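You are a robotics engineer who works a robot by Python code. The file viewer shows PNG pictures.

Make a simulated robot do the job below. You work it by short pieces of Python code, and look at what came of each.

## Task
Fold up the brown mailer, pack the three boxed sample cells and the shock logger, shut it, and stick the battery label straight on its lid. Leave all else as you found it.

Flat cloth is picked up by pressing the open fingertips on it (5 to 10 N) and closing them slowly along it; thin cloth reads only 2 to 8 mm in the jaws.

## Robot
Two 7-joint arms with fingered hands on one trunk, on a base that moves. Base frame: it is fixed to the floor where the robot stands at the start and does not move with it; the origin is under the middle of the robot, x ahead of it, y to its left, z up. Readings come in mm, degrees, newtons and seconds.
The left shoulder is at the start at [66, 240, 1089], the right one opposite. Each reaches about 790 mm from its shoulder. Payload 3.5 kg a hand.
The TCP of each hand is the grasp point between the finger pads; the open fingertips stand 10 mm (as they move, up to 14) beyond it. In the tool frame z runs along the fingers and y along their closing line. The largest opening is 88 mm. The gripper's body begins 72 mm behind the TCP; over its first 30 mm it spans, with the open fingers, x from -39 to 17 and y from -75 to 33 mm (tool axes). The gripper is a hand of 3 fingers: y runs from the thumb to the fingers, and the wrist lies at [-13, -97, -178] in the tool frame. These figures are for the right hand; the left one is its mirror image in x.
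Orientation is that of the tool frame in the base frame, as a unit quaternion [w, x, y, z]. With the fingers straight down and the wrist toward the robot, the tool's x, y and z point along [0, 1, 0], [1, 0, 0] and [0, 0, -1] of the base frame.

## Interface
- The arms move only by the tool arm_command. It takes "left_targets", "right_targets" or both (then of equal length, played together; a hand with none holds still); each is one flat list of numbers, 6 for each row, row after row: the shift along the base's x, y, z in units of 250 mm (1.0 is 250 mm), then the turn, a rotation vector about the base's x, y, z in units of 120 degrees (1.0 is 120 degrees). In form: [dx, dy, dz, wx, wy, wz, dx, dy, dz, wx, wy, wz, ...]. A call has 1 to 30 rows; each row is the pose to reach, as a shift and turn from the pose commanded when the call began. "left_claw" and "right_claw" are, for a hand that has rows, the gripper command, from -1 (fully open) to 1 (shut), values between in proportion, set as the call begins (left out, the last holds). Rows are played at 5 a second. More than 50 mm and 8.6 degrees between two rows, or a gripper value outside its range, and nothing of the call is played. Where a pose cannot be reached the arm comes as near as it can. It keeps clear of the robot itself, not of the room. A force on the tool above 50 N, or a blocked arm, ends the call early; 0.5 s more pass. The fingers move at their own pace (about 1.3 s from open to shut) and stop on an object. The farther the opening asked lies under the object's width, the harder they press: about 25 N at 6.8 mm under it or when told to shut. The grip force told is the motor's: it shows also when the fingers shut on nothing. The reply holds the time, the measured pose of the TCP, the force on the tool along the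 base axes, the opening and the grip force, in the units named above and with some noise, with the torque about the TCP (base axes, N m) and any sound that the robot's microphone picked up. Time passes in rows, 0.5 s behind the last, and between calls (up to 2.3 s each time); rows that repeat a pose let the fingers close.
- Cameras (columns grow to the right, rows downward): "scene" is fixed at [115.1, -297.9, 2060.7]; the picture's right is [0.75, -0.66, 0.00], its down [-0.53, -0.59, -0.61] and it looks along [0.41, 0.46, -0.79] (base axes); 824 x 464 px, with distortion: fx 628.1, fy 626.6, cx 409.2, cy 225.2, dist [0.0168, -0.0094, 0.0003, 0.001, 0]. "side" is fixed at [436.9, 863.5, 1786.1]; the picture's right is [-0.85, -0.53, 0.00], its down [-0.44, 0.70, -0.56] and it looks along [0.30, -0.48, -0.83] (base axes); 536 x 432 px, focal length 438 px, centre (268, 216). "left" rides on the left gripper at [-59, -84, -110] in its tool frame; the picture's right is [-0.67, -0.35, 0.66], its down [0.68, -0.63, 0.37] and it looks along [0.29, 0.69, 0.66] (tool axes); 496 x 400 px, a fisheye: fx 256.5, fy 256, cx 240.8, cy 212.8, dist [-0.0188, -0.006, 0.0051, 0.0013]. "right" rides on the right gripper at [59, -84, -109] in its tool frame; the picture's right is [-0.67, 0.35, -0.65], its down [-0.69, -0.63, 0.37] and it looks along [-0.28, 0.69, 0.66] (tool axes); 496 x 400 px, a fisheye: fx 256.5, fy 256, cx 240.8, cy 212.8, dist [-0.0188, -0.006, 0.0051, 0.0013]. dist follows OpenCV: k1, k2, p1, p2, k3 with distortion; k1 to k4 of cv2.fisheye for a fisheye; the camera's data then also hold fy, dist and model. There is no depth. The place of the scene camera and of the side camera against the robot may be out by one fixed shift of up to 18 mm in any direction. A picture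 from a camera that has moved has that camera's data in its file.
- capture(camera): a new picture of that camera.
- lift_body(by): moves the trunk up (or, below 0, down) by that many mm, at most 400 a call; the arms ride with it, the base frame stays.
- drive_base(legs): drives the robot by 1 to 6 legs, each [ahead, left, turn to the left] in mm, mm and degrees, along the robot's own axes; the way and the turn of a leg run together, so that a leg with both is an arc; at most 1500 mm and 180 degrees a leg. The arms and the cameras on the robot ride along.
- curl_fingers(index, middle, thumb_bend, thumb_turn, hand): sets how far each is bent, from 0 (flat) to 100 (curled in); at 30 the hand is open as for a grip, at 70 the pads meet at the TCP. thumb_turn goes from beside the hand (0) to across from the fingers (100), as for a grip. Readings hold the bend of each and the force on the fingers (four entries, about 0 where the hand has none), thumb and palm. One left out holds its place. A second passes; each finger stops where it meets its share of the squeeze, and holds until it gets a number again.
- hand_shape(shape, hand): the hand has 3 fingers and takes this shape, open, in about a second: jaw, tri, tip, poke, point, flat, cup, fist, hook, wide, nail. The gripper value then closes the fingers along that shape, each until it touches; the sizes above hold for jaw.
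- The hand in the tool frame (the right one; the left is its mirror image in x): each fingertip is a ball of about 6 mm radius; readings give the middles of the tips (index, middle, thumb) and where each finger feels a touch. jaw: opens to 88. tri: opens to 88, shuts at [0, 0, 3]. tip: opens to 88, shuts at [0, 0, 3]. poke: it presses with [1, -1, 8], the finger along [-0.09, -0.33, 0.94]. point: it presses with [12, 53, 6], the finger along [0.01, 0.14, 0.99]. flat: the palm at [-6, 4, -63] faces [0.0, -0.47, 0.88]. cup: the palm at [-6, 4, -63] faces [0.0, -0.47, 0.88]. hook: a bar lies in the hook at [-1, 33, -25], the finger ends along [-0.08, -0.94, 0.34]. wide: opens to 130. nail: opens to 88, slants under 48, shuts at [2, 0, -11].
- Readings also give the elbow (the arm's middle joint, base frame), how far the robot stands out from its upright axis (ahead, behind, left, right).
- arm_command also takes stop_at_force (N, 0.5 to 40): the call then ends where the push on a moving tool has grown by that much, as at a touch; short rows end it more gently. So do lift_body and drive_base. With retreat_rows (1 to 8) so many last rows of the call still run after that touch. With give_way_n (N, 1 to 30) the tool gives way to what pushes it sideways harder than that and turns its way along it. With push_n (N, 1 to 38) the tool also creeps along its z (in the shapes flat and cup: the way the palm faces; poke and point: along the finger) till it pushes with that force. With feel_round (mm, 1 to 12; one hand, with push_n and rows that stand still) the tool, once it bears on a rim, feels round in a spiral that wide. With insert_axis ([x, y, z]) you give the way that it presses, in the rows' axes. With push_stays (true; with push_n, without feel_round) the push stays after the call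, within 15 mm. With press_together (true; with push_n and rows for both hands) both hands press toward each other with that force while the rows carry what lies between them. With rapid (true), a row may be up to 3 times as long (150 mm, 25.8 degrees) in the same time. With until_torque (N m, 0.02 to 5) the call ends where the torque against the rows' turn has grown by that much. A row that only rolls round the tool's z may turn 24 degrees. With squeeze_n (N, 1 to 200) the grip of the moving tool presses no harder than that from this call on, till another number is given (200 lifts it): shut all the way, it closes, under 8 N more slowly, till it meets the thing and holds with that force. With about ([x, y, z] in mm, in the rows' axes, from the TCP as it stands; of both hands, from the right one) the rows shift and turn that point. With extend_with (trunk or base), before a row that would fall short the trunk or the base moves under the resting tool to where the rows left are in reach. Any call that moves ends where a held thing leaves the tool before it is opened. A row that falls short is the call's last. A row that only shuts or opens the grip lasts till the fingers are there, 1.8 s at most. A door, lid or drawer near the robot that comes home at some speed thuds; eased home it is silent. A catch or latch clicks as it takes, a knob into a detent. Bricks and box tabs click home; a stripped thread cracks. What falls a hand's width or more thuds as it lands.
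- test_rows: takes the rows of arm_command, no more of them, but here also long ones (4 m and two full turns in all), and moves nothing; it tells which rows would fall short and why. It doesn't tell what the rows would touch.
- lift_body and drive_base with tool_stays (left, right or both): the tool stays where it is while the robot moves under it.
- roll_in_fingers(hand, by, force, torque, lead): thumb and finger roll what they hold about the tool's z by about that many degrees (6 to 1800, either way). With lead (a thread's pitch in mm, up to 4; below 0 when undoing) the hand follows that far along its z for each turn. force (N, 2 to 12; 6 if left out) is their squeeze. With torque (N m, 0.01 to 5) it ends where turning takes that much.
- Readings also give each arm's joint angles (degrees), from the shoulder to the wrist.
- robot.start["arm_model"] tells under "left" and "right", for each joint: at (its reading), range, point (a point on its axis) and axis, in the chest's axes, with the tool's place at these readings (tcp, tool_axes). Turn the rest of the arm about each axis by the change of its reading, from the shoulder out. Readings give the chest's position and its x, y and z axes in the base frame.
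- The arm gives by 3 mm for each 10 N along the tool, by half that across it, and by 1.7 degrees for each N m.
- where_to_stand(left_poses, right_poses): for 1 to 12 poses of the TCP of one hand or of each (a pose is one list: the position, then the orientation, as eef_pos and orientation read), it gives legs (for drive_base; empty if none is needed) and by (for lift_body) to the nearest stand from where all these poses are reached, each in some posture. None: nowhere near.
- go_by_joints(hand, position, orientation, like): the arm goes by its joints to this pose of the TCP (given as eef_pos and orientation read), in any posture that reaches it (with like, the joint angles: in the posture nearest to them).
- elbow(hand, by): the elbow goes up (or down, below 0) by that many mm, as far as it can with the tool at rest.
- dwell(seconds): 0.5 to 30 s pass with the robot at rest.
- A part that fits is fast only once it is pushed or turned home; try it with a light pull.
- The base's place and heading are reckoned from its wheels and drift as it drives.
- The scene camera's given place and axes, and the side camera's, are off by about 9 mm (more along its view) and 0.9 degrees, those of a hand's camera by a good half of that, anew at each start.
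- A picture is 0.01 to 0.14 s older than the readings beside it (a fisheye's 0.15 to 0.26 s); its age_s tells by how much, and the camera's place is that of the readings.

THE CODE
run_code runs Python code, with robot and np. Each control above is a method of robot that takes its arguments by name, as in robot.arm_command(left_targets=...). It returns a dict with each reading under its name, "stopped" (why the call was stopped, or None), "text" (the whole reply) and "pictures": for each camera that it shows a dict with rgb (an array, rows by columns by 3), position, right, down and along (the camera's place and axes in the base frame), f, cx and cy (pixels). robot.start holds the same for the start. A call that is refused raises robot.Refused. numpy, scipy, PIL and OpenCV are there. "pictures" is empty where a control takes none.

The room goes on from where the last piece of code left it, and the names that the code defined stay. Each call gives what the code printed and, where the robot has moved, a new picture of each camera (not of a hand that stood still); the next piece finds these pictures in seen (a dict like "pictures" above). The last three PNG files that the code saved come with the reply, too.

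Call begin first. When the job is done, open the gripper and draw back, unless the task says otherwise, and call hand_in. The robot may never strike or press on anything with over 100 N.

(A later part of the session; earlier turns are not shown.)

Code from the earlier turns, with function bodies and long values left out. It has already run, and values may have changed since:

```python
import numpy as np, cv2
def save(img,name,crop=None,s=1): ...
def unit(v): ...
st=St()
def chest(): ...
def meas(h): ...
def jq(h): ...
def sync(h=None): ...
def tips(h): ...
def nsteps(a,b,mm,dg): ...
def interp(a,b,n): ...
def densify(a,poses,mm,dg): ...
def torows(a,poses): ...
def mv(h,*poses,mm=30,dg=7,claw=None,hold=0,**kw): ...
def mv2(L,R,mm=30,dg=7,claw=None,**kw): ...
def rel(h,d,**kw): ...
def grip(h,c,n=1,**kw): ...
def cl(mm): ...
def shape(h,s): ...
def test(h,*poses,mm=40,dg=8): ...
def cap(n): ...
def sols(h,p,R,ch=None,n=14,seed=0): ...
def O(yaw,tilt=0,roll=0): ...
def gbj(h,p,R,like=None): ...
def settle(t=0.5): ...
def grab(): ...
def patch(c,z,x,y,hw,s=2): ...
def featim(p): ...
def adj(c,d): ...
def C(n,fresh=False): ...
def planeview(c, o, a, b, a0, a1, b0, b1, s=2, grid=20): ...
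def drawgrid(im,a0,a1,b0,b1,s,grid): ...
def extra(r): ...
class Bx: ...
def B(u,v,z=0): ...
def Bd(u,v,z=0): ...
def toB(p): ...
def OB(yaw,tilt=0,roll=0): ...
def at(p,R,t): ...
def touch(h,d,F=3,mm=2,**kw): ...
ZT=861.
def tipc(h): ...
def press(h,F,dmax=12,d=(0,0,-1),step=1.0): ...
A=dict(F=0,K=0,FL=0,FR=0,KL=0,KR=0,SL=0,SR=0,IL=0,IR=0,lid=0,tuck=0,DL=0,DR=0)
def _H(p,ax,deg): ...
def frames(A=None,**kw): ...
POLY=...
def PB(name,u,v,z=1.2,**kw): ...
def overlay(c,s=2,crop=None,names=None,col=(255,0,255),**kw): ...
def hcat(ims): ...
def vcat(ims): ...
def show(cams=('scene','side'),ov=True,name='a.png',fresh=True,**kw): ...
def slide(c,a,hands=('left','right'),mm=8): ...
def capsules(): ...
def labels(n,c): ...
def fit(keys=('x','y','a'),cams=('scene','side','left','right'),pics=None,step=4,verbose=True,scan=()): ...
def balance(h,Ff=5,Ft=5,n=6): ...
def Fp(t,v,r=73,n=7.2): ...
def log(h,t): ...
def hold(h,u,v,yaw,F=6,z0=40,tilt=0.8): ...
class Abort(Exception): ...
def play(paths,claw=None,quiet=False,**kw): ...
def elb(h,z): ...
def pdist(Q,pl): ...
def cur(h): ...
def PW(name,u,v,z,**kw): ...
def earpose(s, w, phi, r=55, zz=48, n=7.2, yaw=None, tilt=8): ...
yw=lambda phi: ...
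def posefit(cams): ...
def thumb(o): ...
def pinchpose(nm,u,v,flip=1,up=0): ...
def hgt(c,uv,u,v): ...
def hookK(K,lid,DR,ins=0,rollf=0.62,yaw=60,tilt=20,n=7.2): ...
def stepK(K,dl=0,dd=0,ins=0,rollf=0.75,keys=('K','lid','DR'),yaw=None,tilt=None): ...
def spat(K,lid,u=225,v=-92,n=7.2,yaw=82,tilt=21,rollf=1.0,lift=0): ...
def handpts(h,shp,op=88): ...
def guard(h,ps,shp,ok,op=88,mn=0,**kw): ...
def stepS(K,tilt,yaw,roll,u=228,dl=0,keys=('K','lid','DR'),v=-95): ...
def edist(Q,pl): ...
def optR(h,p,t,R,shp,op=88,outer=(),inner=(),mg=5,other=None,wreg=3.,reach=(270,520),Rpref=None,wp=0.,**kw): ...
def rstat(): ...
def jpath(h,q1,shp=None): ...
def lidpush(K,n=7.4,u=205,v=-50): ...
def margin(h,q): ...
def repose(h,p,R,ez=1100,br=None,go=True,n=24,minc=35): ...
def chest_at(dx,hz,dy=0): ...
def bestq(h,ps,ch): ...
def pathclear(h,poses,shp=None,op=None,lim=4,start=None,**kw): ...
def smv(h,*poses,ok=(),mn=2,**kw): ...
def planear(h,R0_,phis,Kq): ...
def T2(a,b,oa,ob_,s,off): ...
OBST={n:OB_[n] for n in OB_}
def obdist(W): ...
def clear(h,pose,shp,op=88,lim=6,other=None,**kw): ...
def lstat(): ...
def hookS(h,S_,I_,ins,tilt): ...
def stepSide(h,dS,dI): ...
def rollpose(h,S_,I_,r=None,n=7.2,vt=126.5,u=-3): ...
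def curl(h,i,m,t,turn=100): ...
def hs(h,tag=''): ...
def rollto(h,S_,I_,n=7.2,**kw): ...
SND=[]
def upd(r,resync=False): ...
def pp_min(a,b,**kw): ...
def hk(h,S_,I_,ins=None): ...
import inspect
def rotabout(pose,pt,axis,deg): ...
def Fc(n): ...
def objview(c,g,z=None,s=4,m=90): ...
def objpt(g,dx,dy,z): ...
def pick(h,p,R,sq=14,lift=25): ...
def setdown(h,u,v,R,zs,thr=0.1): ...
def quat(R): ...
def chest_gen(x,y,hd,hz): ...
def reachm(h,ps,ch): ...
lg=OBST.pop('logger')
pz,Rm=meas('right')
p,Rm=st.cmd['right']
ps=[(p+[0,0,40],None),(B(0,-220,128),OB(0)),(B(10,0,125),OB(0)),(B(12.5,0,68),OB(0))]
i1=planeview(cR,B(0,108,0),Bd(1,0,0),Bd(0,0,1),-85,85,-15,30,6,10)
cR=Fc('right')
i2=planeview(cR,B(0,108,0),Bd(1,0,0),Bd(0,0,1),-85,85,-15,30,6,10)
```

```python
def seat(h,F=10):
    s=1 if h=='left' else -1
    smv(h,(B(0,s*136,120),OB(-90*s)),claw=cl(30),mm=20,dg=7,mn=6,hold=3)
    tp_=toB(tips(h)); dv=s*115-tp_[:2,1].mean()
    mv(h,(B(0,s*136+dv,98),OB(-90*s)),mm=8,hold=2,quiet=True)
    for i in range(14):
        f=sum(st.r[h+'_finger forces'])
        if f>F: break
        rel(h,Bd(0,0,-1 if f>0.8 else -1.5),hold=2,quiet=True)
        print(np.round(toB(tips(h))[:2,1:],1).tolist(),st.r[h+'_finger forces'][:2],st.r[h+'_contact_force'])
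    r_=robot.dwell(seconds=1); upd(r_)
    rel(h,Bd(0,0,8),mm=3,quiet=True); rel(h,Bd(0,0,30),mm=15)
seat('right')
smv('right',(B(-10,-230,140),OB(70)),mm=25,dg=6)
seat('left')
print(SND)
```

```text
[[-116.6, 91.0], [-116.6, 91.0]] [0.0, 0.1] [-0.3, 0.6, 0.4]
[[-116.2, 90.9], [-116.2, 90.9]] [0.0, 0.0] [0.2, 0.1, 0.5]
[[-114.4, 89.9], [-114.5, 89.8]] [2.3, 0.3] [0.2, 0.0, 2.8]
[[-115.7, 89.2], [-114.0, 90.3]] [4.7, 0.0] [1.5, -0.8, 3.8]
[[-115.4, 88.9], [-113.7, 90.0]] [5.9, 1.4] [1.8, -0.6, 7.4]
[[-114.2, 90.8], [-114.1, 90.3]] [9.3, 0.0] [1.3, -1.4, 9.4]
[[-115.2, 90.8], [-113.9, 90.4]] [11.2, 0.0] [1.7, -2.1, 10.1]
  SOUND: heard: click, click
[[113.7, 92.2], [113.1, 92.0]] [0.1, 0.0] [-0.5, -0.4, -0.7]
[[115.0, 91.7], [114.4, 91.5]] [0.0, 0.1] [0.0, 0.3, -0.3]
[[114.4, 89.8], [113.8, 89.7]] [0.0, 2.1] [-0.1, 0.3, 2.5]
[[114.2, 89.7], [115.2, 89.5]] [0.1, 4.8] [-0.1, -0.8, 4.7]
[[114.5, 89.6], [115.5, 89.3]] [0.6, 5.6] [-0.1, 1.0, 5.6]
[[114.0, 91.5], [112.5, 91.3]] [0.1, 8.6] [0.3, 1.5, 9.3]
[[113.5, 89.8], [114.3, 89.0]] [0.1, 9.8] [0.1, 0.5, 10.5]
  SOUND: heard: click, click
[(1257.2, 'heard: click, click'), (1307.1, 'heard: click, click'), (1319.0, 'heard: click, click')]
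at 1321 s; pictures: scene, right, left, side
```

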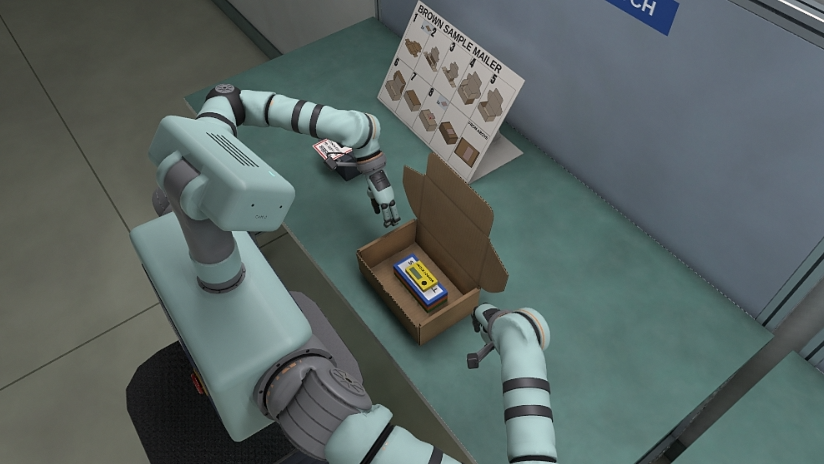

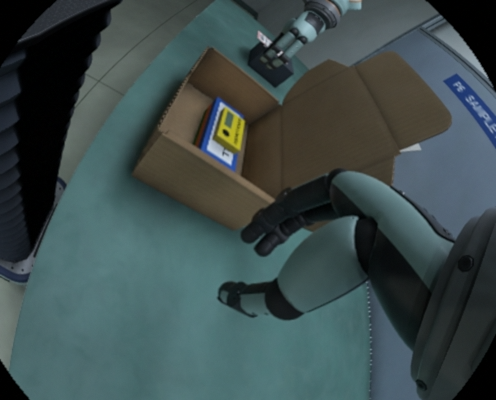

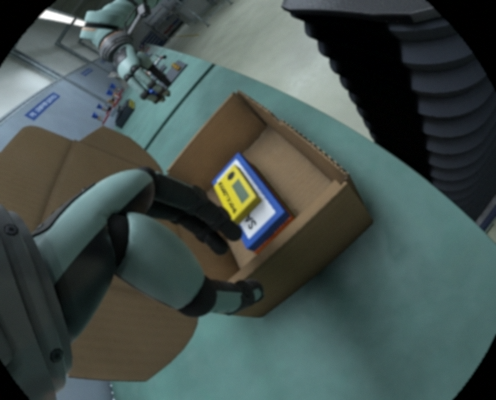

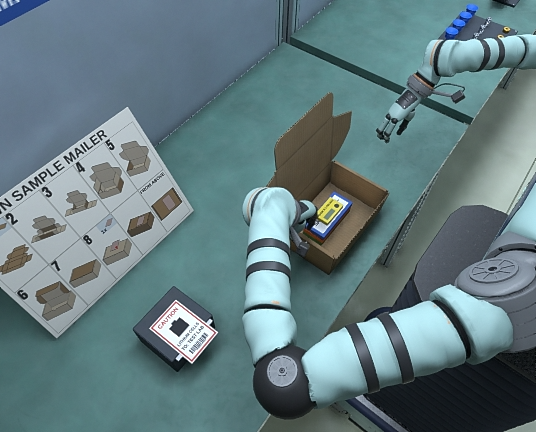

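```python
print(st.r['time'],SND)
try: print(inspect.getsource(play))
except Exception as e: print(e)
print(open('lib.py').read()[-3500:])
cL=Fc('left'); cR=Fc('right')
save(vcat([planeview(cL,B(0,0,2.3),Bd(1,0,0),Bd(0,1,0),-85,85,-130,-90,6,10),planeview(cR,B(0,0,2.3),Bd(1,0,0),Bd(0,1,0),-85,85,90,130,6,10)]),'a.png')
```

```text
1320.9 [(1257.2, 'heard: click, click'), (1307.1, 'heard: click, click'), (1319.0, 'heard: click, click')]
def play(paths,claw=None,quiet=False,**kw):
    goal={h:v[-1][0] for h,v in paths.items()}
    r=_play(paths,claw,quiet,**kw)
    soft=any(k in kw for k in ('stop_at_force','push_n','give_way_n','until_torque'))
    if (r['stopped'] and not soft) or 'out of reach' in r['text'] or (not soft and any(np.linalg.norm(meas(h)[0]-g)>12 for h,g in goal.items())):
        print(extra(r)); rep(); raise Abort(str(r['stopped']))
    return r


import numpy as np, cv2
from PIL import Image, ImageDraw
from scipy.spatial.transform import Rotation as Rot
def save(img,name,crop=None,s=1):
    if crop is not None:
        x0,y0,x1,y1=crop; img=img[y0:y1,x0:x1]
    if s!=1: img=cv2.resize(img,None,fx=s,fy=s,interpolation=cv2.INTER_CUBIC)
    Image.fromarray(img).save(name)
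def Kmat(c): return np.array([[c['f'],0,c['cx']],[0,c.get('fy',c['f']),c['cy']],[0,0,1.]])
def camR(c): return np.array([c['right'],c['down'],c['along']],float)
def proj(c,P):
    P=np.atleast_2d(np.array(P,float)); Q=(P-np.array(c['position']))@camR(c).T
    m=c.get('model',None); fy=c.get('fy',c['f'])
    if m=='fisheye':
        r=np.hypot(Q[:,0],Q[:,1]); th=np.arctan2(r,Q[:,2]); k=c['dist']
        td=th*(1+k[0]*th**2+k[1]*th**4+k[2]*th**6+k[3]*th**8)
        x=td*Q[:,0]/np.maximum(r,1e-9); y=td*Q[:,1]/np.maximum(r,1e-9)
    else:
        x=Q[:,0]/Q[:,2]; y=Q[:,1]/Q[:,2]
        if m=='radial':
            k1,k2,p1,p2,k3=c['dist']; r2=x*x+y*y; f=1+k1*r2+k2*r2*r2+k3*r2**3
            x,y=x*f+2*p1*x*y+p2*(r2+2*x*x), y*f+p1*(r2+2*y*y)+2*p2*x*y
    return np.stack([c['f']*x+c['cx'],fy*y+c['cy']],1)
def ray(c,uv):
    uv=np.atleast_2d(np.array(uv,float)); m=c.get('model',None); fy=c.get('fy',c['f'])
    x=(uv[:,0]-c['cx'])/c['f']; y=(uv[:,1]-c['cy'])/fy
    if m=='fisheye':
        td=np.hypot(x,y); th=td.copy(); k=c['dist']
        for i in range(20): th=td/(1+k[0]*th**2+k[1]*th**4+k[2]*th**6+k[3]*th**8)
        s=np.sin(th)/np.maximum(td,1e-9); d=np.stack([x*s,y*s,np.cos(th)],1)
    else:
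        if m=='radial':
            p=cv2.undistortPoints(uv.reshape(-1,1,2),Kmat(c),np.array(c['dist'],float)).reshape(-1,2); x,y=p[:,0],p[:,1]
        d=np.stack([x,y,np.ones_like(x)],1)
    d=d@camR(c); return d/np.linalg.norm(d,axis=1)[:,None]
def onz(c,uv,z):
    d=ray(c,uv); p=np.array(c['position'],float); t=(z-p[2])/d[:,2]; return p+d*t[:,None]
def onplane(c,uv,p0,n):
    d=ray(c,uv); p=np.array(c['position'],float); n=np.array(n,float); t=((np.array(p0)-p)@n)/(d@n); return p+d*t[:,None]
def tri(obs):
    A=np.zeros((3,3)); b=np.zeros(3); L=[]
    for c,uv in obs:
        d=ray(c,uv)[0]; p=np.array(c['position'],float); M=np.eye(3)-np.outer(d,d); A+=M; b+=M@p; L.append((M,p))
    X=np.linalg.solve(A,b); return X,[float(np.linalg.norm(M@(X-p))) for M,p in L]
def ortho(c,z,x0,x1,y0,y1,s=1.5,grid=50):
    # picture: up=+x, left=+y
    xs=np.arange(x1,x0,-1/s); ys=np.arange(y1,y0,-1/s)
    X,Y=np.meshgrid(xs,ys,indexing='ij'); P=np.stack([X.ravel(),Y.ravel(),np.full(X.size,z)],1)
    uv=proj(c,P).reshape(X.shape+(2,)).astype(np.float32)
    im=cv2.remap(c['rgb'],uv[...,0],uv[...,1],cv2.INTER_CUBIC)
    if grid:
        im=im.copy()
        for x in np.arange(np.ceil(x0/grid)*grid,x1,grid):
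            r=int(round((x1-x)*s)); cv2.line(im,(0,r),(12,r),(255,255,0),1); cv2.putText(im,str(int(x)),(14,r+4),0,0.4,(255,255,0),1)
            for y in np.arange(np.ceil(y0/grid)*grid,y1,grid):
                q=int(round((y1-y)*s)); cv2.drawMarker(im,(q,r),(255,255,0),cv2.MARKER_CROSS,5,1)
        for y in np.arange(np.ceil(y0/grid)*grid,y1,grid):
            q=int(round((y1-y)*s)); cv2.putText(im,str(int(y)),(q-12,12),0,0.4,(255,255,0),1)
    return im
at 1321 s; pictures: a.png
```

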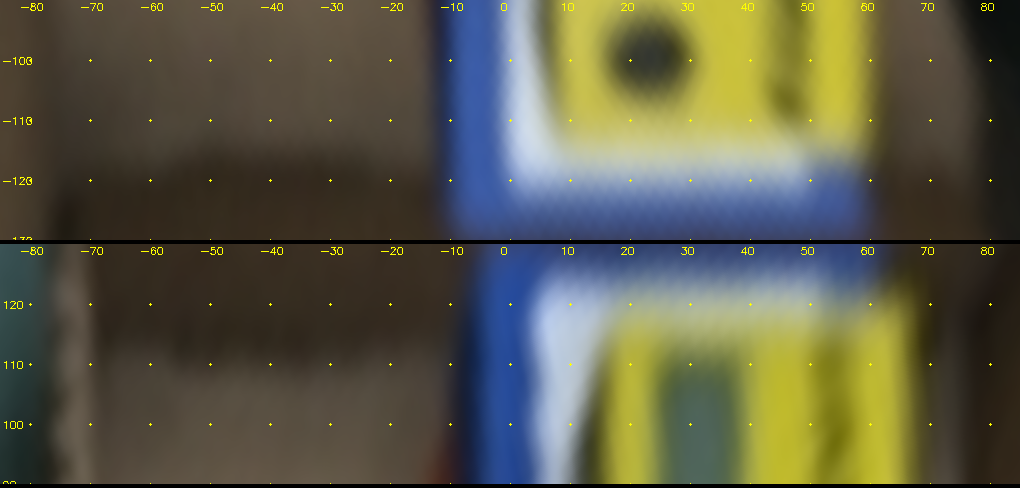

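```python
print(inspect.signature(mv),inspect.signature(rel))
h='left'
p,Rm=st.cmd[h]; pb=toB(p)
mv(h,(B(pb[0],pb[1],97),None),mm=10,hold=2,quiet=True)
def lg_(tag): print(tag,st.r['time'],round(toB(st.cmd[h][0])[2],1),np.round(toB(tips(h))[:2,2].mean(),1),st.r[h+'_finger forces'][:2],st.r[h+'_contact_force'])
for i in range(12):
    f=sum(st.r[h+'_finger forces'])
    if f>9: break
    rel(h,Bd(0,0,-1.5),hold=2,quiet=True); lg_('down')
for i in range(2): upd(robot.dwell(seconds=1)); lg_('dwell')
for i in range(7):
    rel(h,Bd(0,0,1.5),hold=2,quiet=True); lg_('up')
upd(robot.dwell(seconds=2)); lg_('dwell')
rel(h,Bd(0,0,30),mm=15)
```

```text
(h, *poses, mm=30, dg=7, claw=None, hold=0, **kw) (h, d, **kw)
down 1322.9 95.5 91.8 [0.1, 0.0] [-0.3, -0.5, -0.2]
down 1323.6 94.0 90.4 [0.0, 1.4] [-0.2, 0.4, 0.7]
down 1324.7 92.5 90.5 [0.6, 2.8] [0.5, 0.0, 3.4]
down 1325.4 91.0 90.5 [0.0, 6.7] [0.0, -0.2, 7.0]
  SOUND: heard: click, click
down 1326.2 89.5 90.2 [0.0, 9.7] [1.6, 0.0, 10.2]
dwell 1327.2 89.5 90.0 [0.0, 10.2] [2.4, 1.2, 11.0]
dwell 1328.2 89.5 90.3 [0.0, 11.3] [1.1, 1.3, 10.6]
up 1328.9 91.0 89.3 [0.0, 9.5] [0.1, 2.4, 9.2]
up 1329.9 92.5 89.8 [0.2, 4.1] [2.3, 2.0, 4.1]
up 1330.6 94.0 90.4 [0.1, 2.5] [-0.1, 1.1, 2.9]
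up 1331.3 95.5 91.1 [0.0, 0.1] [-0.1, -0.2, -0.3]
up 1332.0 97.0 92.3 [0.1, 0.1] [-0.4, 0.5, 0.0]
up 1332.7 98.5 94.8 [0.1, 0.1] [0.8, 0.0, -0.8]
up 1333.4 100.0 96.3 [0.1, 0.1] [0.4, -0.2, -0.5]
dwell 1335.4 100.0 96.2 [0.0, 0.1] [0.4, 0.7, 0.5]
at 1336 s; pictures: scene, side
```

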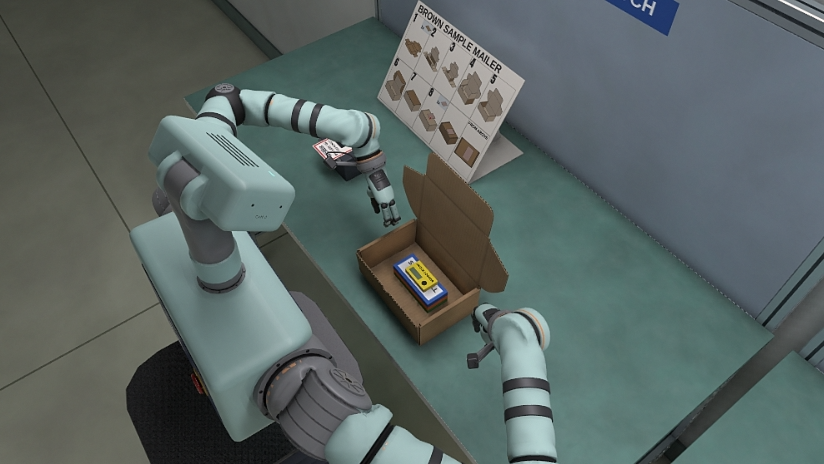

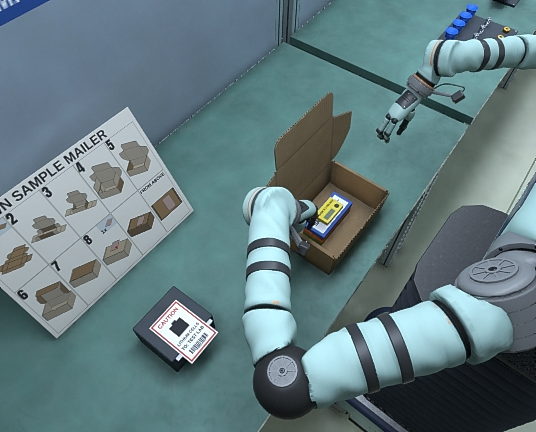

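```python
def presslog(h,Fmax=18,v=113.3,u=0,step=1.0,first=True):
    s=1 if h=='left' else -1
    if first:
        T=np.mean([toB(tips(h))[:2].mean(0)],0); p=toB(st.cmd[h][0]); st.pv=p[1]+s*v-T[1]
    mv(h,(B(u,st.pv,95.5),OB(-90*s)),mm=10,hold=2,quiet=True)
    out=[]
    for i in range(16):
        n=len(SND); rel(h,Bd(0,0,-step),hold=1,quiet=True); f=sum(st.r[h+'_finger forces'])
        out.append(f"{f:.0f}{'*' if len(SND)>n else ''}")
        if f>Fmax: break
    n=len(SND); upd(robot.dwell(seconds=1)); out.append('dw'+('*' if len(SND)>n else ''))
    T=toB(tips(h))[:2].mean(0); tch=st.r[h+'_touch']
    n=len(SND); mv(h,(B(u,st.pv,97),None),mm=2,hold=2,quiet=True); out.append('up'+('*' if len(SND)>n else ''))
    print(h,' '.join(out),np.round(T,1),tch)
presslog('left')
presslog('left',first=False)
presslog('left',first=False)
```

```text
left 0 2 3 6 8 12 13 15 17 19 dw up [  3.8 113.   91.1] [None, [7.3, 19.0, 8.4], None]
left 1 2 3 6 10 9 11 15 18 20 dw up [  5.  113.1  90.1] [[-6.0, 20.8, 8.6], [6.7, 19.0, 8.8], None]
left 0 2 4 6 8 11 13 15 17 20 dw up [  4.1 112.6  91. ] [None, [7.5, 18.2, 8.3], None]
at 1366 s; pictures: scene, left, side
```

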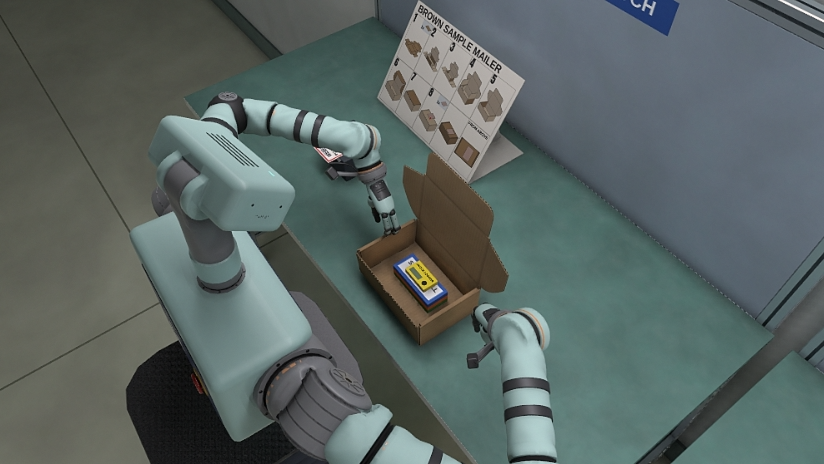

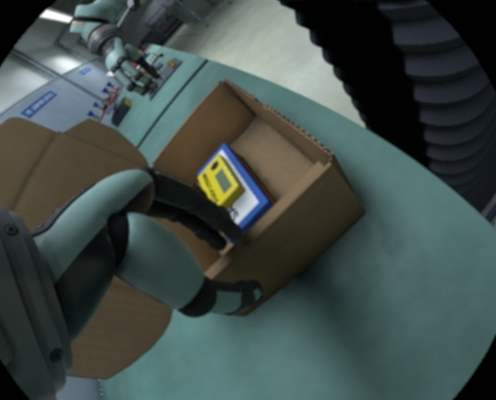

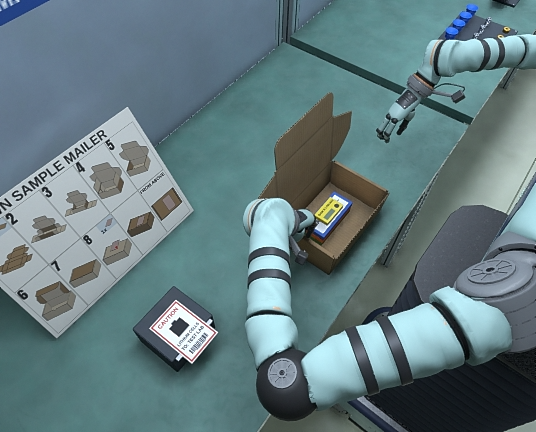

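```python
rel('left',Bd(0,0,30),mm=15)
smv('left',(B(-10,230,140),OB(-70)),mm=25,dg=6)
smv('right',(B(0,-134,120),OB(90)),mm=20,dg=7,mn=6,hold=3)
presslog('right')
presslog('right',first=False)
presslog('right',first=False)
rel('right',Bd(0,0,30),mm=15)
```

```text
right 3 5 7 9 10 11 15 15 17 19 dw up [   0.8 -113.6   89.7] [[7.7, 22.1, 10.0], [-8.5, 19.5, 9.9], None]
right 1 1 3 5 8 8 13 14 16 17 22 dw up [   2.1 -111.3   89.4] [[8.7, 21.6, 10.0], [-6.5, 19.6, 9.6], None]
right 0 1 2 5 5 9 10 14 15 18 18 dw up [   2.9 -112.2   88.5] [[7.9, 22.4, 10.0], [-7.4, 20.6, 9.8], None]
at 1403 s; pictures: scene, right, left, side
```

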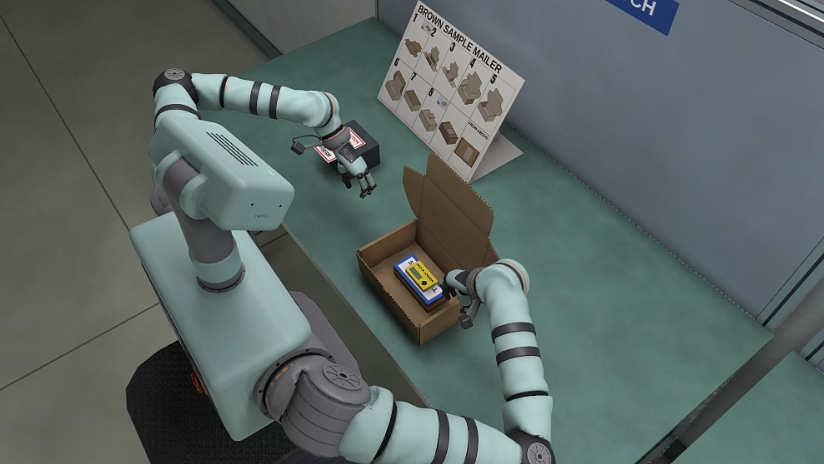

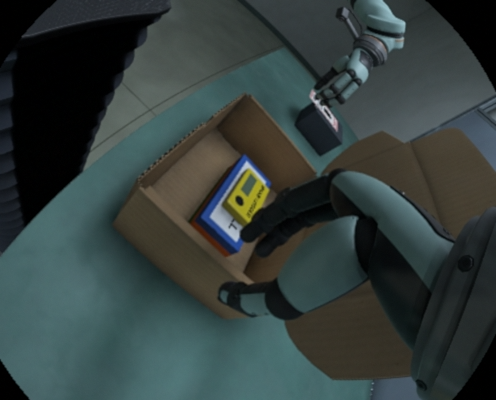

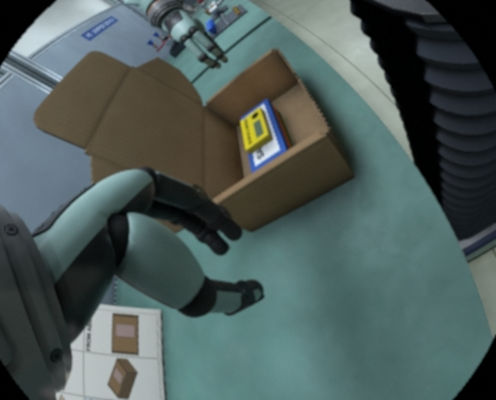

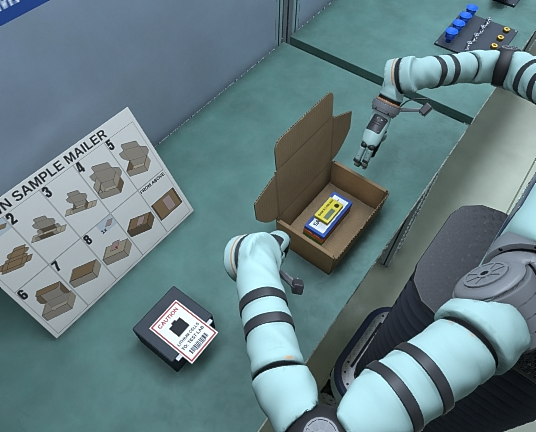

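```python
smv('right',(B(-10,-230,150),OB(70)),mm=25,dg=6); settle()
fit(('x','y','a','F','K','lid','DL','DR','tuck'),step=2)
print({k:np.round(POLY[k],1).tolist() for k in ('DR','tuck','lid','K','F')})
```

```text
fit {'x': 610.0, 'y': 267.1, 'a': -6.5, 'F': 101.3, 'K': 81.8, 'lid': 2.8, 'DL': 3.4, 'DR': 9.0, 'tuck': 1.9}
{'DR': [[160, -107], [165, -126], [178, -145], [197, -162], [225, -179], [275, -179], [301, -107]], 'tuck': [[307, 103], [365, 103], [377, 98], [382, 86], [382, -86], [377, -98], [365, -103], [307, -103]], 'lid': [[157, 107], [307, 107], [307, -107], [157, -107]], 'K': [[76, 115], [157, 115], [157, -115], [76, -115]], 'F': [[-76, 115], [-157, 115], [-157, 9], [-149, 6], [-149, -6], [-157, -9], [-157, -115], [-76, -115]]}
clear (h, pose, shp, op=88, lim=6, other=None, **kw)
at 1405 s; pictures: scene, right, side
```

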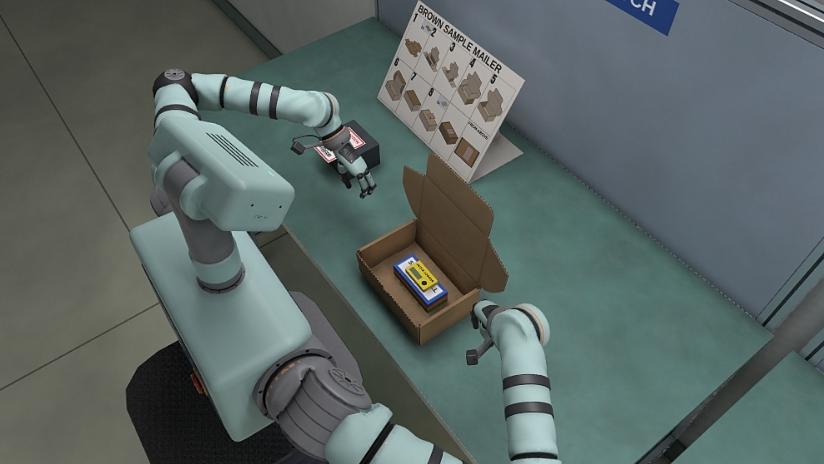

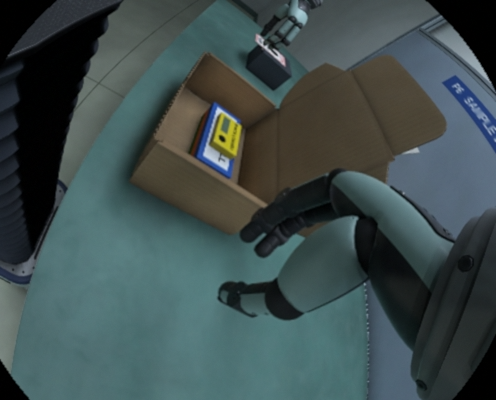

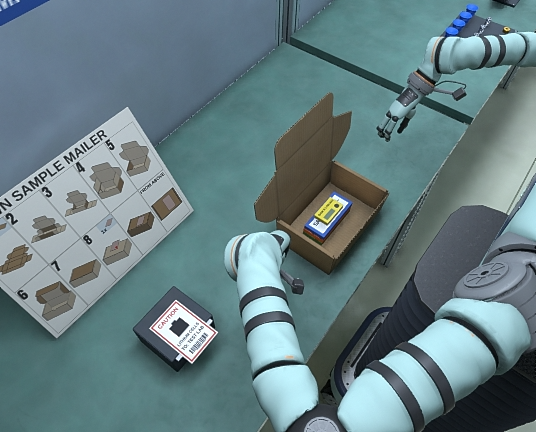

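```python
A['F']=85
def frame2(a_t,b_t,a_w,b_w):
    # rotation taking tool dirs (a_t primary,b_t secondary) to world dirs
    def tri_(a,b):
        a=unit(a); b=unit(b-a*(a@b)); return np.c_[a,b,np.cross(a,b)]
    return tri_(a_w,b_w)@tri_(a_t,b_t).T
def flappose(h,Dang,rf=17,rt=60,uf=281,ut=260,n=7.2,lean=0,up=0,**kw):
    s=1 if h=='left' else -1; nm='DL' if s>0 else 'DR'; kw=dict(kw); kw[nm]=Dang
    Pf=B(*PB(nm,uf+up,s*(107+rf),1.2+n,**kw)); Pt=B(*PB(nm,ut+up,s*(107+rt),1.2-n,**kw))
    ez=unit(B(*PB(nm,300,s*107,1.2,**kw))-B(*PB(nm,200,s*107,1.2,**kw)))
    en=unit(B(*PB(nm,300,s*107,11.2,**kw))-B(*PB(nm,300,s*107,1.2,**kw)))
    L=np.linalg.norm(Pf-Pt); d=np.sqrt(L*L-81); o=d-12.5
    tf=np.array([9*s,o/2+6,3]); tt=np.array([0,-(o/2+6.5),3])
    R=frame2(tf-tt,np.array([0,0,1.]),Pf-Pt,-ez*np.cos(np.radians(lean))+en*np.sin(np.radians(lean)))
    return (Pf-R@tf,R),o
ch=chest()
for lean in (0,10,-10):
  print('lean',lean)
  for Dg in (9,40,70,90,108):
    ps,o=flappose('right',Dg,lean=lean)
    print(Dg,round(o),np.round(toB(ps[0])),bestq('right',ps,ch),clear('right',ps,'jaw',o,lim=9,DR=Dg))
```

```text
lean 0
9 37 [  88. -148.  198.] (16, 5) {'middle1-DR': 1.8, 'middle2-DR': 0.1, 'thumb1-DR': 0.4, 'thumb2-DR': 0.0}
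40 37 [  69. -137.  200.] (41, 4) {'middle1-DR': 1.8, 'middle2-DR': 0.1, 'thumb1-DR': 0.4, 'thumb2-DR': 0.0}
70 37 [  58. -118.  201.] (20, 4) {'middle1-DR': 1.8, 'middle2-DR': 0.1, 'thumb1-DR': 0.4, 'thumb2-DR': 0.0}
90 37 [  57. -103.  201.] (15, 4) {'middle1-lid': 7.8, 'middle2-lid': 8.3, 'middle0-tuck': 8.6, 'middle1-tuck': 8.6, 'middle1-DR': 1.8, 'middle2-DR': 0.1, 'thumb1-DR': 0.4, 'thumb2-DR': 0.0}
108 37 [ 60. -91. 200.] (18, 4) {'index1-lid': 9.0, 'middle1-lid': 4.1, 'middle2-lid': 4.6, 'middle0-tuck': 4.9, 'middle1-tuck': 4.9, 'middle2-tuck': 8.7, 'middle1-DR': 1.8, 'middle2-DR': 0.1, 'thumb1-DR': 0.4, 'thumb2-DR': 0.0}
lean 10
9 37 [  89. -148.  198.] (4, 5) {'middle1-lid': 8.3, 'middle1-DR': -0.4, 'middle2-DR': 0.1, 'thumb1-DR': 3.1, 'thumb2-DR': 0.2}
40 37 [  70. -137.  200.] (41, 5) {'middle1-lid': 8.3, 'middle1-DR': -0.4, 'middle2-DR': 0.1, 'thumb1-DR': 3.1, 'thumb2-DR': 0.2}
70 37 [  59. -118.  201.] (25, 4) {'middle1-lid': 8.3, 'middle0-tuck': 7.9, 'middle1-tuck': 8.4, 'middle1-DR': -0.4, 'middle2-DR': 0.1, 'thumb1-DR': 3.1, 'thumb2-DR': 0.2}
90 37 [  57. -104.  201.] (16, 4) {'middle1-lid': 7.1, 'middle2-lid': 7.6, 'middle0-tuck': 6.5, 'middle1-tuck': 7.0, 'middle1-DR': -0.4, 'middle2-DR': 0.1, 'thumb1-DR': 3.1, 'thumb2-DR': 0.2}
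108 37 [ 60. -91. 201.] (14, 4) {'middle1-lid': 4.1, 'middle2-lid': 4.6, 'middle0-tuck': 4.7, 'middle1-tuck': 4.9, 'middle2-tuck': 8.7, 'middle1-DR': -0.4, 'middle2-DR': 0.1, 'thumb1-DR': 3.1, 'thumb2-DR': 0.2}
lean -10
9 37 [  88. -147.  197.] (27, 5) {'middle1-DR': 4.1, 'middle2-DR': 0.1, 'thumb1-DR': -2.7, 'thumb2-DR': -1.0}
40 37 [  69. -136.  199.] (32, 4) {'middle1-DR': 4.1, 'middle2-DR': 0.1, 'thumb1-DR': -2.7, 'thumb2-DR': -1.0}
70 37 [  58. -117.  200.] (16, 4) {'middle1-DR': 4.1, 'middle2-DR': 0.1, 'thumb1-DR': -2.7, 'thumb2-DR': -1.0}
90 37 [  57. -103.  200.] (15, 4) {'middle1-lid': 8.3, 'middle2-lid': 8.8, 'middle1-DR': 4.1, 'middle2-DR': 0.1, 'thumb1-DR': -2.7, 'thumb2-DR': -1.0}
108 37 [ 61. -90. 200.] (22, 4) {'index1-lid': 7.7, 'index2-lid': 8.2, 'middle1-lid': 3.9, 'middle2-lid': 4.4, 'middle0-tuck': 4.5, 'middle1-tuck': 4.7, 'middle2-tuck': 8.9, 'middle1-DR': 4.1, 'middle2-DR': 0.1, 'thumb1-DR': -2.7, 'thumb2-DR': -1.0}
at 1405 s; pictures: none, as the robot has not moved
```

```python
for hz in (1234,1290,1340,1375):
    ch=chest_at(0,hz)
    print(hz,[bestq('right',flappose('right',Dg,lean=-2)[0],ch) for Dg in (9,40,70,90,108)],bestq('right',flappose('right',9,n=12,up=45)[0],ch),bestq('left',(B(-10,134,92),OB(-90)),ch))
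    print('   ',[bestq('left',flappose('left',Dg,lean=-2)[0],ch) for Dg in (4,40,70,90,108)])
ps=[flappose('right',9,n=12,up=50)[0],flappose('right',9,n=12)[0]]+[flappose('right',Dg)[0] for Dg in (9,30,50,70,90,108)]
print(test('right',(B(60,-230,250),OB(100,20)),*ps))
```

```text
1234 [(18, 5), (38, 4), (18, 4), (14, 4), (17, 4)] (0, 5) (32, 4)
    [(0, 5), (41, 5), (19, 4), (10, 4), (10, 4)]
1290 [(23, 5), (44, 4), (24, 4), (19, 4), (22, 4)] (6, 5) (39, 4)
    [(6, 5), (46, 5), (24, 4), (16, 4), (15, 4)]
1340 [(27, 5), (48, 4), (29, 4), (24, 4), (26, 4)] (11, 5) (46, 4)
    [(12, 5), (49, 5), (29, 4), (21, 4), (20, 4)]
1375 [(31, 5), (53, 4), (33, 4), (28, 4), (31, 4)] (15, 5) (51, 4)
    [(17, 5), (49, 2), (33, 4), (25, 4), (25, 4)]
every row is in reach
right fingertips at the last pose, as now bent (base frame): [[682.0, 176.0, 1065.0], [683.0, 160.0, 1066.0], [641.0, 167.0, 1053.0]]
at 1405 s; pictures: scene, side
```

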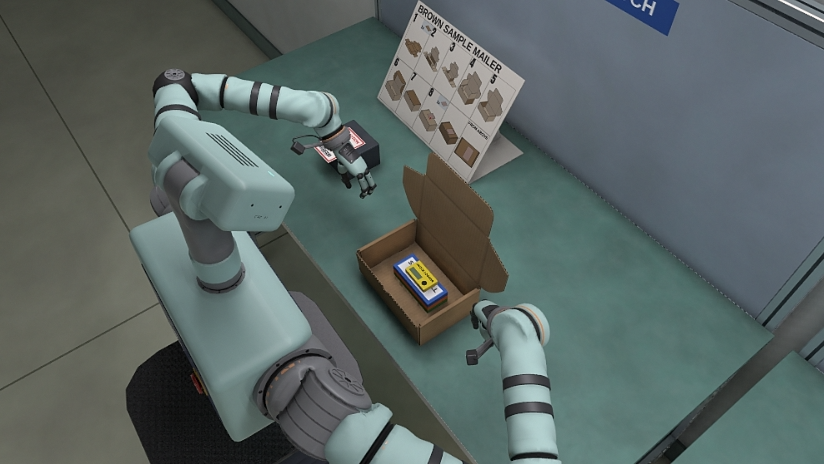

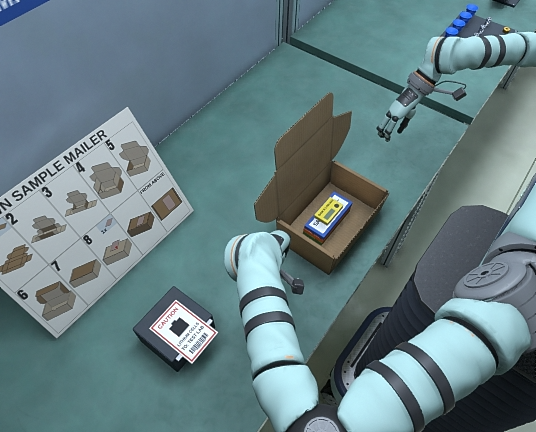

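```python
r_=robot.lift_body(by=115,tool_stays='both'); upd(r_); sync(); print(r_['stopped'],r_['chest position'],r_['right_joint angles'],r_['left_joint angles'])
def holdwall(h,u=-10,F=11,v=115.5):
    s=1 if h=='left' else -1
    smv(h,(B(u,s*136,120),OB(-90*s)),claw=cl(30),mm=20,dg=7,mn=6,hold=3)
    tp_=toB(tips(h)); dv=s*v-tp_[:2,1].mean()
    mv(h,(B(u,s*136+dv,96),OB(-90*s)),mm=8,hold=1,quiet=True)
    for i in range(14):
        f=sum(st.r[h+'_finger forces'])
        if f>F-1: break
        rel(h,Bd(0,0,-np.clip((F-f)*0.35,0.7,2.5)),hold=1,quiet=True)
    print('hold',h,np.round(toB(tips(h))[:2],1).tolist(),st.r[h+'_finger forces'],st.r[h+'_contact_force'])
holdwall('left')
pa,oa=flappose('right',9,n=12.5,up=48,lean=-3)
ps=[(B(50,-230,250),OB(100,20)),pa]
print(test('right',*ps),oa)
smv('right',*ps,claw=cl(oa),mm=25,dg=6,mn=4,hold=2); settle()
print(st.r['right_joint angles'],st.r['right_opening'],np.round(toB(tips('right')),1))
cR,cD=Fc('right'),Fc('side')
save(hcat([overlay(cR,2),overlay(cD,5,(290,20,420,180))]),'a.png')
```

```text
None [185.4, 273.5, 1349.1] [26.7, 57.6, -41.7, 110.8, 94.1, -64.1, -11.0] [31.9, 72.6, -53.5, 104.0, 113.5, -50.6, -35.8]
hold left [[-14.9, 117.7, 90.5], [-1.4, 116.3, 90.8]] [12.1, 0.1, 0.0, 0.0, 0.0, 0.1] [-1.4, 0.1, 11.6]
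every row is in reach
right fingertips at the last pose, as now bent (base frame): [[673.0, 127.0, 1111.0], [688.0, 133.0, 1112.0], [694.0, 92.0, 1095.0]] 40.73532661682469
[59.7, 28.6, -39.8, 46.9, 157.6, -119.9, -55.4] 38.6 [[  74.  -127.5  251.4]
 [  88.4 -120.1  252.2]
 [ 104.1 -167.2  231.4]]
at 1417 s; pictures: scene, right, left, side, a.png
```

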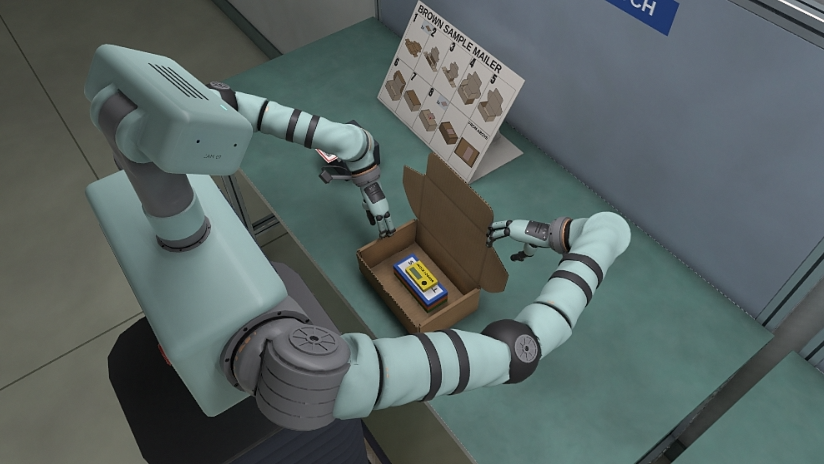

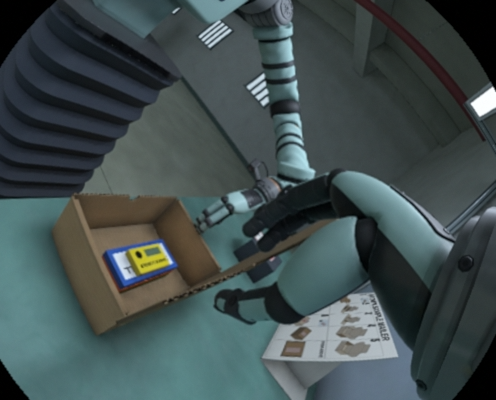

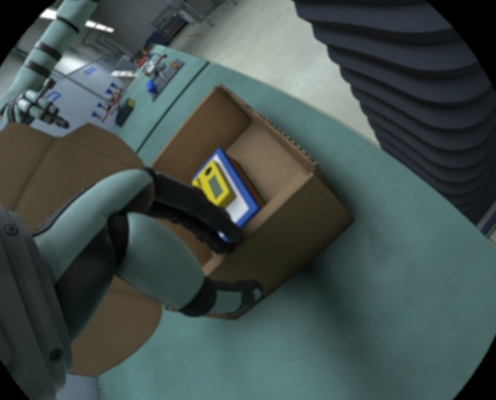

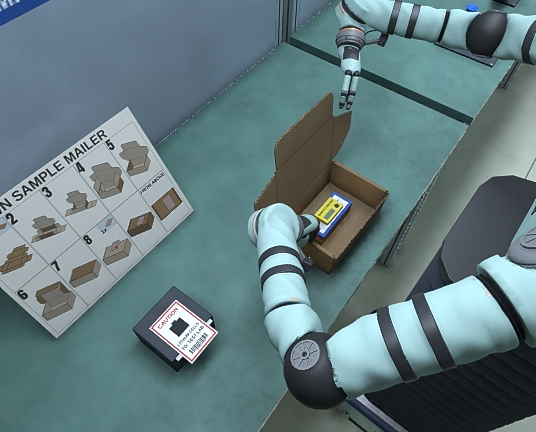

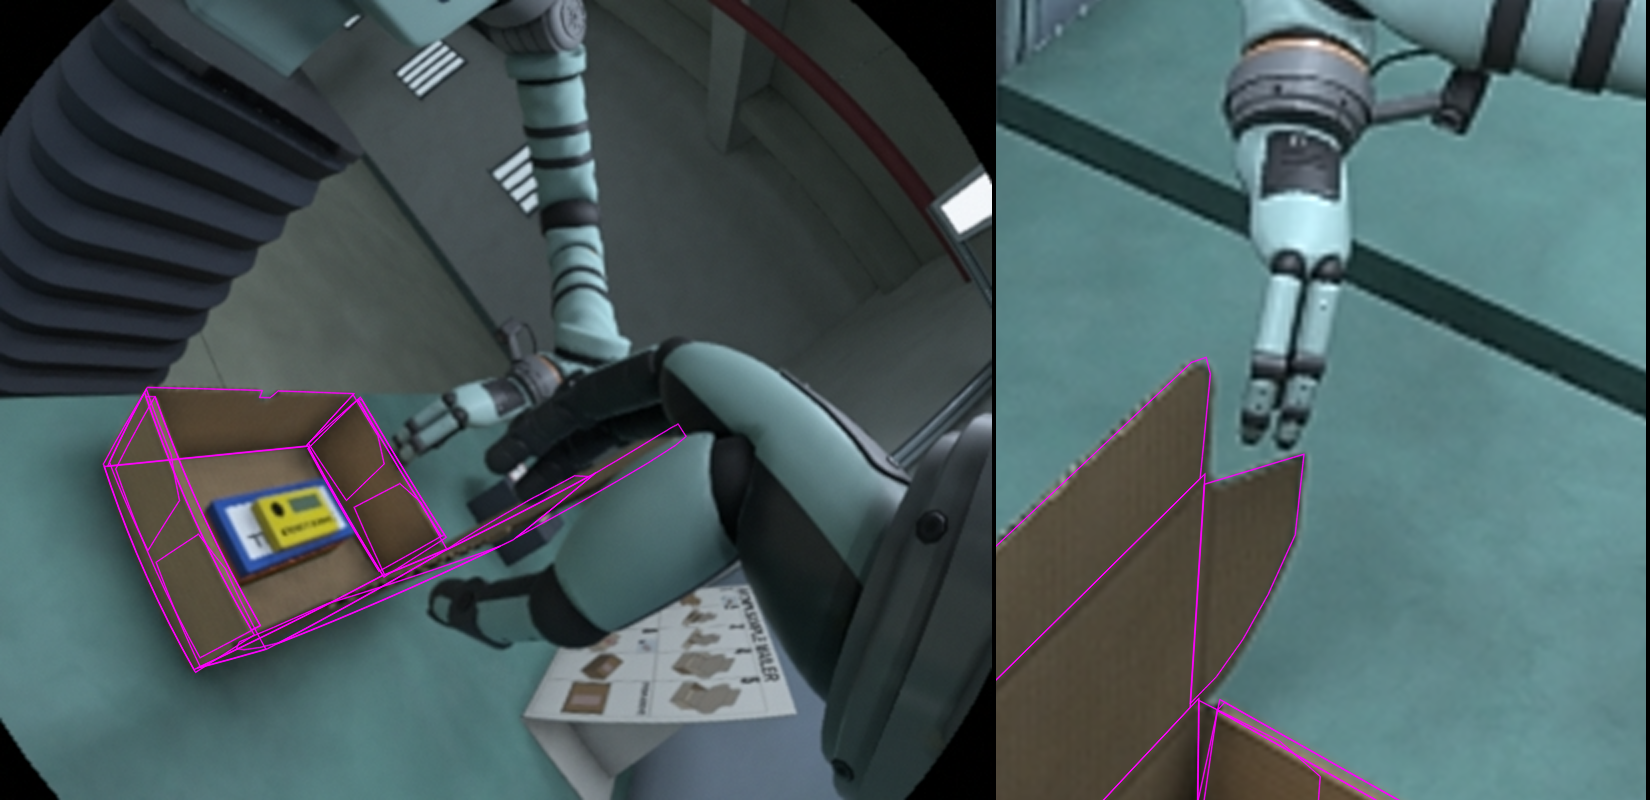

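```python
def fl(h,tag): 
    oh='left' if h=='right' else 'right'
    print(tag,st.r[h+'_finger forces'],st.r[h+'_contact_force'],st.r[h+'_torque'],'| other',round(sum(st.r[oh+'_finger forces']),1),st.r[h+'_opening'])
for up in (25,10,0):
    mv('right',flappose('right',9,n=12.5,up=up,lean=-3)[0],mm=6,hold=1,quiet=True); fl('right',f'up{up}')
    if max(st.r['right_finger forces'])>2: raise Abort('touch')
ps,o=flappose('right',11,n=7.5,lean=-2); mv('right',ps,mm=5,dg=3,claw=cl(o+1),hold=2,quiet=True); fl('right','11')
for Dg in (20,30,40,50,60):
    mv('right',flappose('right',Dg,lean=-1)[0],mm=6,dg=4,hold=1,quiet=True); fl('right',Dg)
    if max(st.r['right_finger forces'])>10: break
settle()
cR,cD,cS=Fc('right'),Fc('side'),Fc('scene')
save(hcat([overlay(cR,2,DR=Dg),overlay(cD,5,(290,60,420,220),DR=Dg)]),'a.png')
```

```text
up25 [0.0, 0.0, 0.0, 0.0, 0.0, 0.0] [0.4, 0.0, -0.6] [0.03, 0.0, 0.01] | other 11.4 38.6
up10 [0.0, 0.0, 0.0, 0.0, 0.0, 0.0] [-0.2, -0.6, 0.0] [0.02, 0.01, 0.01] | other 11.0 38.6
up0 [0.0, 0.1, 0.0, 0.0, 0.1, 0.0] [-0.1, 0.0, -0.6] [-0.01, 0.01, 0.0] | other 12.0 38.6
11 [0.0, 0.8, 0.1, 0.1, 0.4, 0.1] [-0.5, -0.6, -0.1] [0.01, -0.03, 0.01] | other 12.5 38.8
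20 [0.0, 0.9, 0.0, 0.1, 0.9, 0.1] [-0.3, 0.2, 1.1] [-0.03, -0.03, 0.04] | other 11.4 38.8
30 [0.0, 2.0, 0.0, 0.0, 1.9, 0.1] [-1.0, -1.2, 1.8] [-0.01, -0.07, 0.12] | other 11.3 38.0
40 [0.0, 2.5, 0.0, 0.1, 2.6, 0.0] [0.3, -0.5, 1.8] [-0.02, -0.02, 0.12] | other 11.2 36.7
50 [0.0, 2.0, 0.0, 0.1, 2.5, 0.1] [-0.5, 0.0, 0.0] [-0.05, -0.02, 0.12] | other 11.8 39.5
60 [0.0, 1.6, 0.0, 0.0, 2.2, 0.0] [-0.6, -1.0, 0.8] [-0.03, -0.05, 0.06] | other 12.2 38.3
at 1429 s; pictures: scene, right, side, a.png
```

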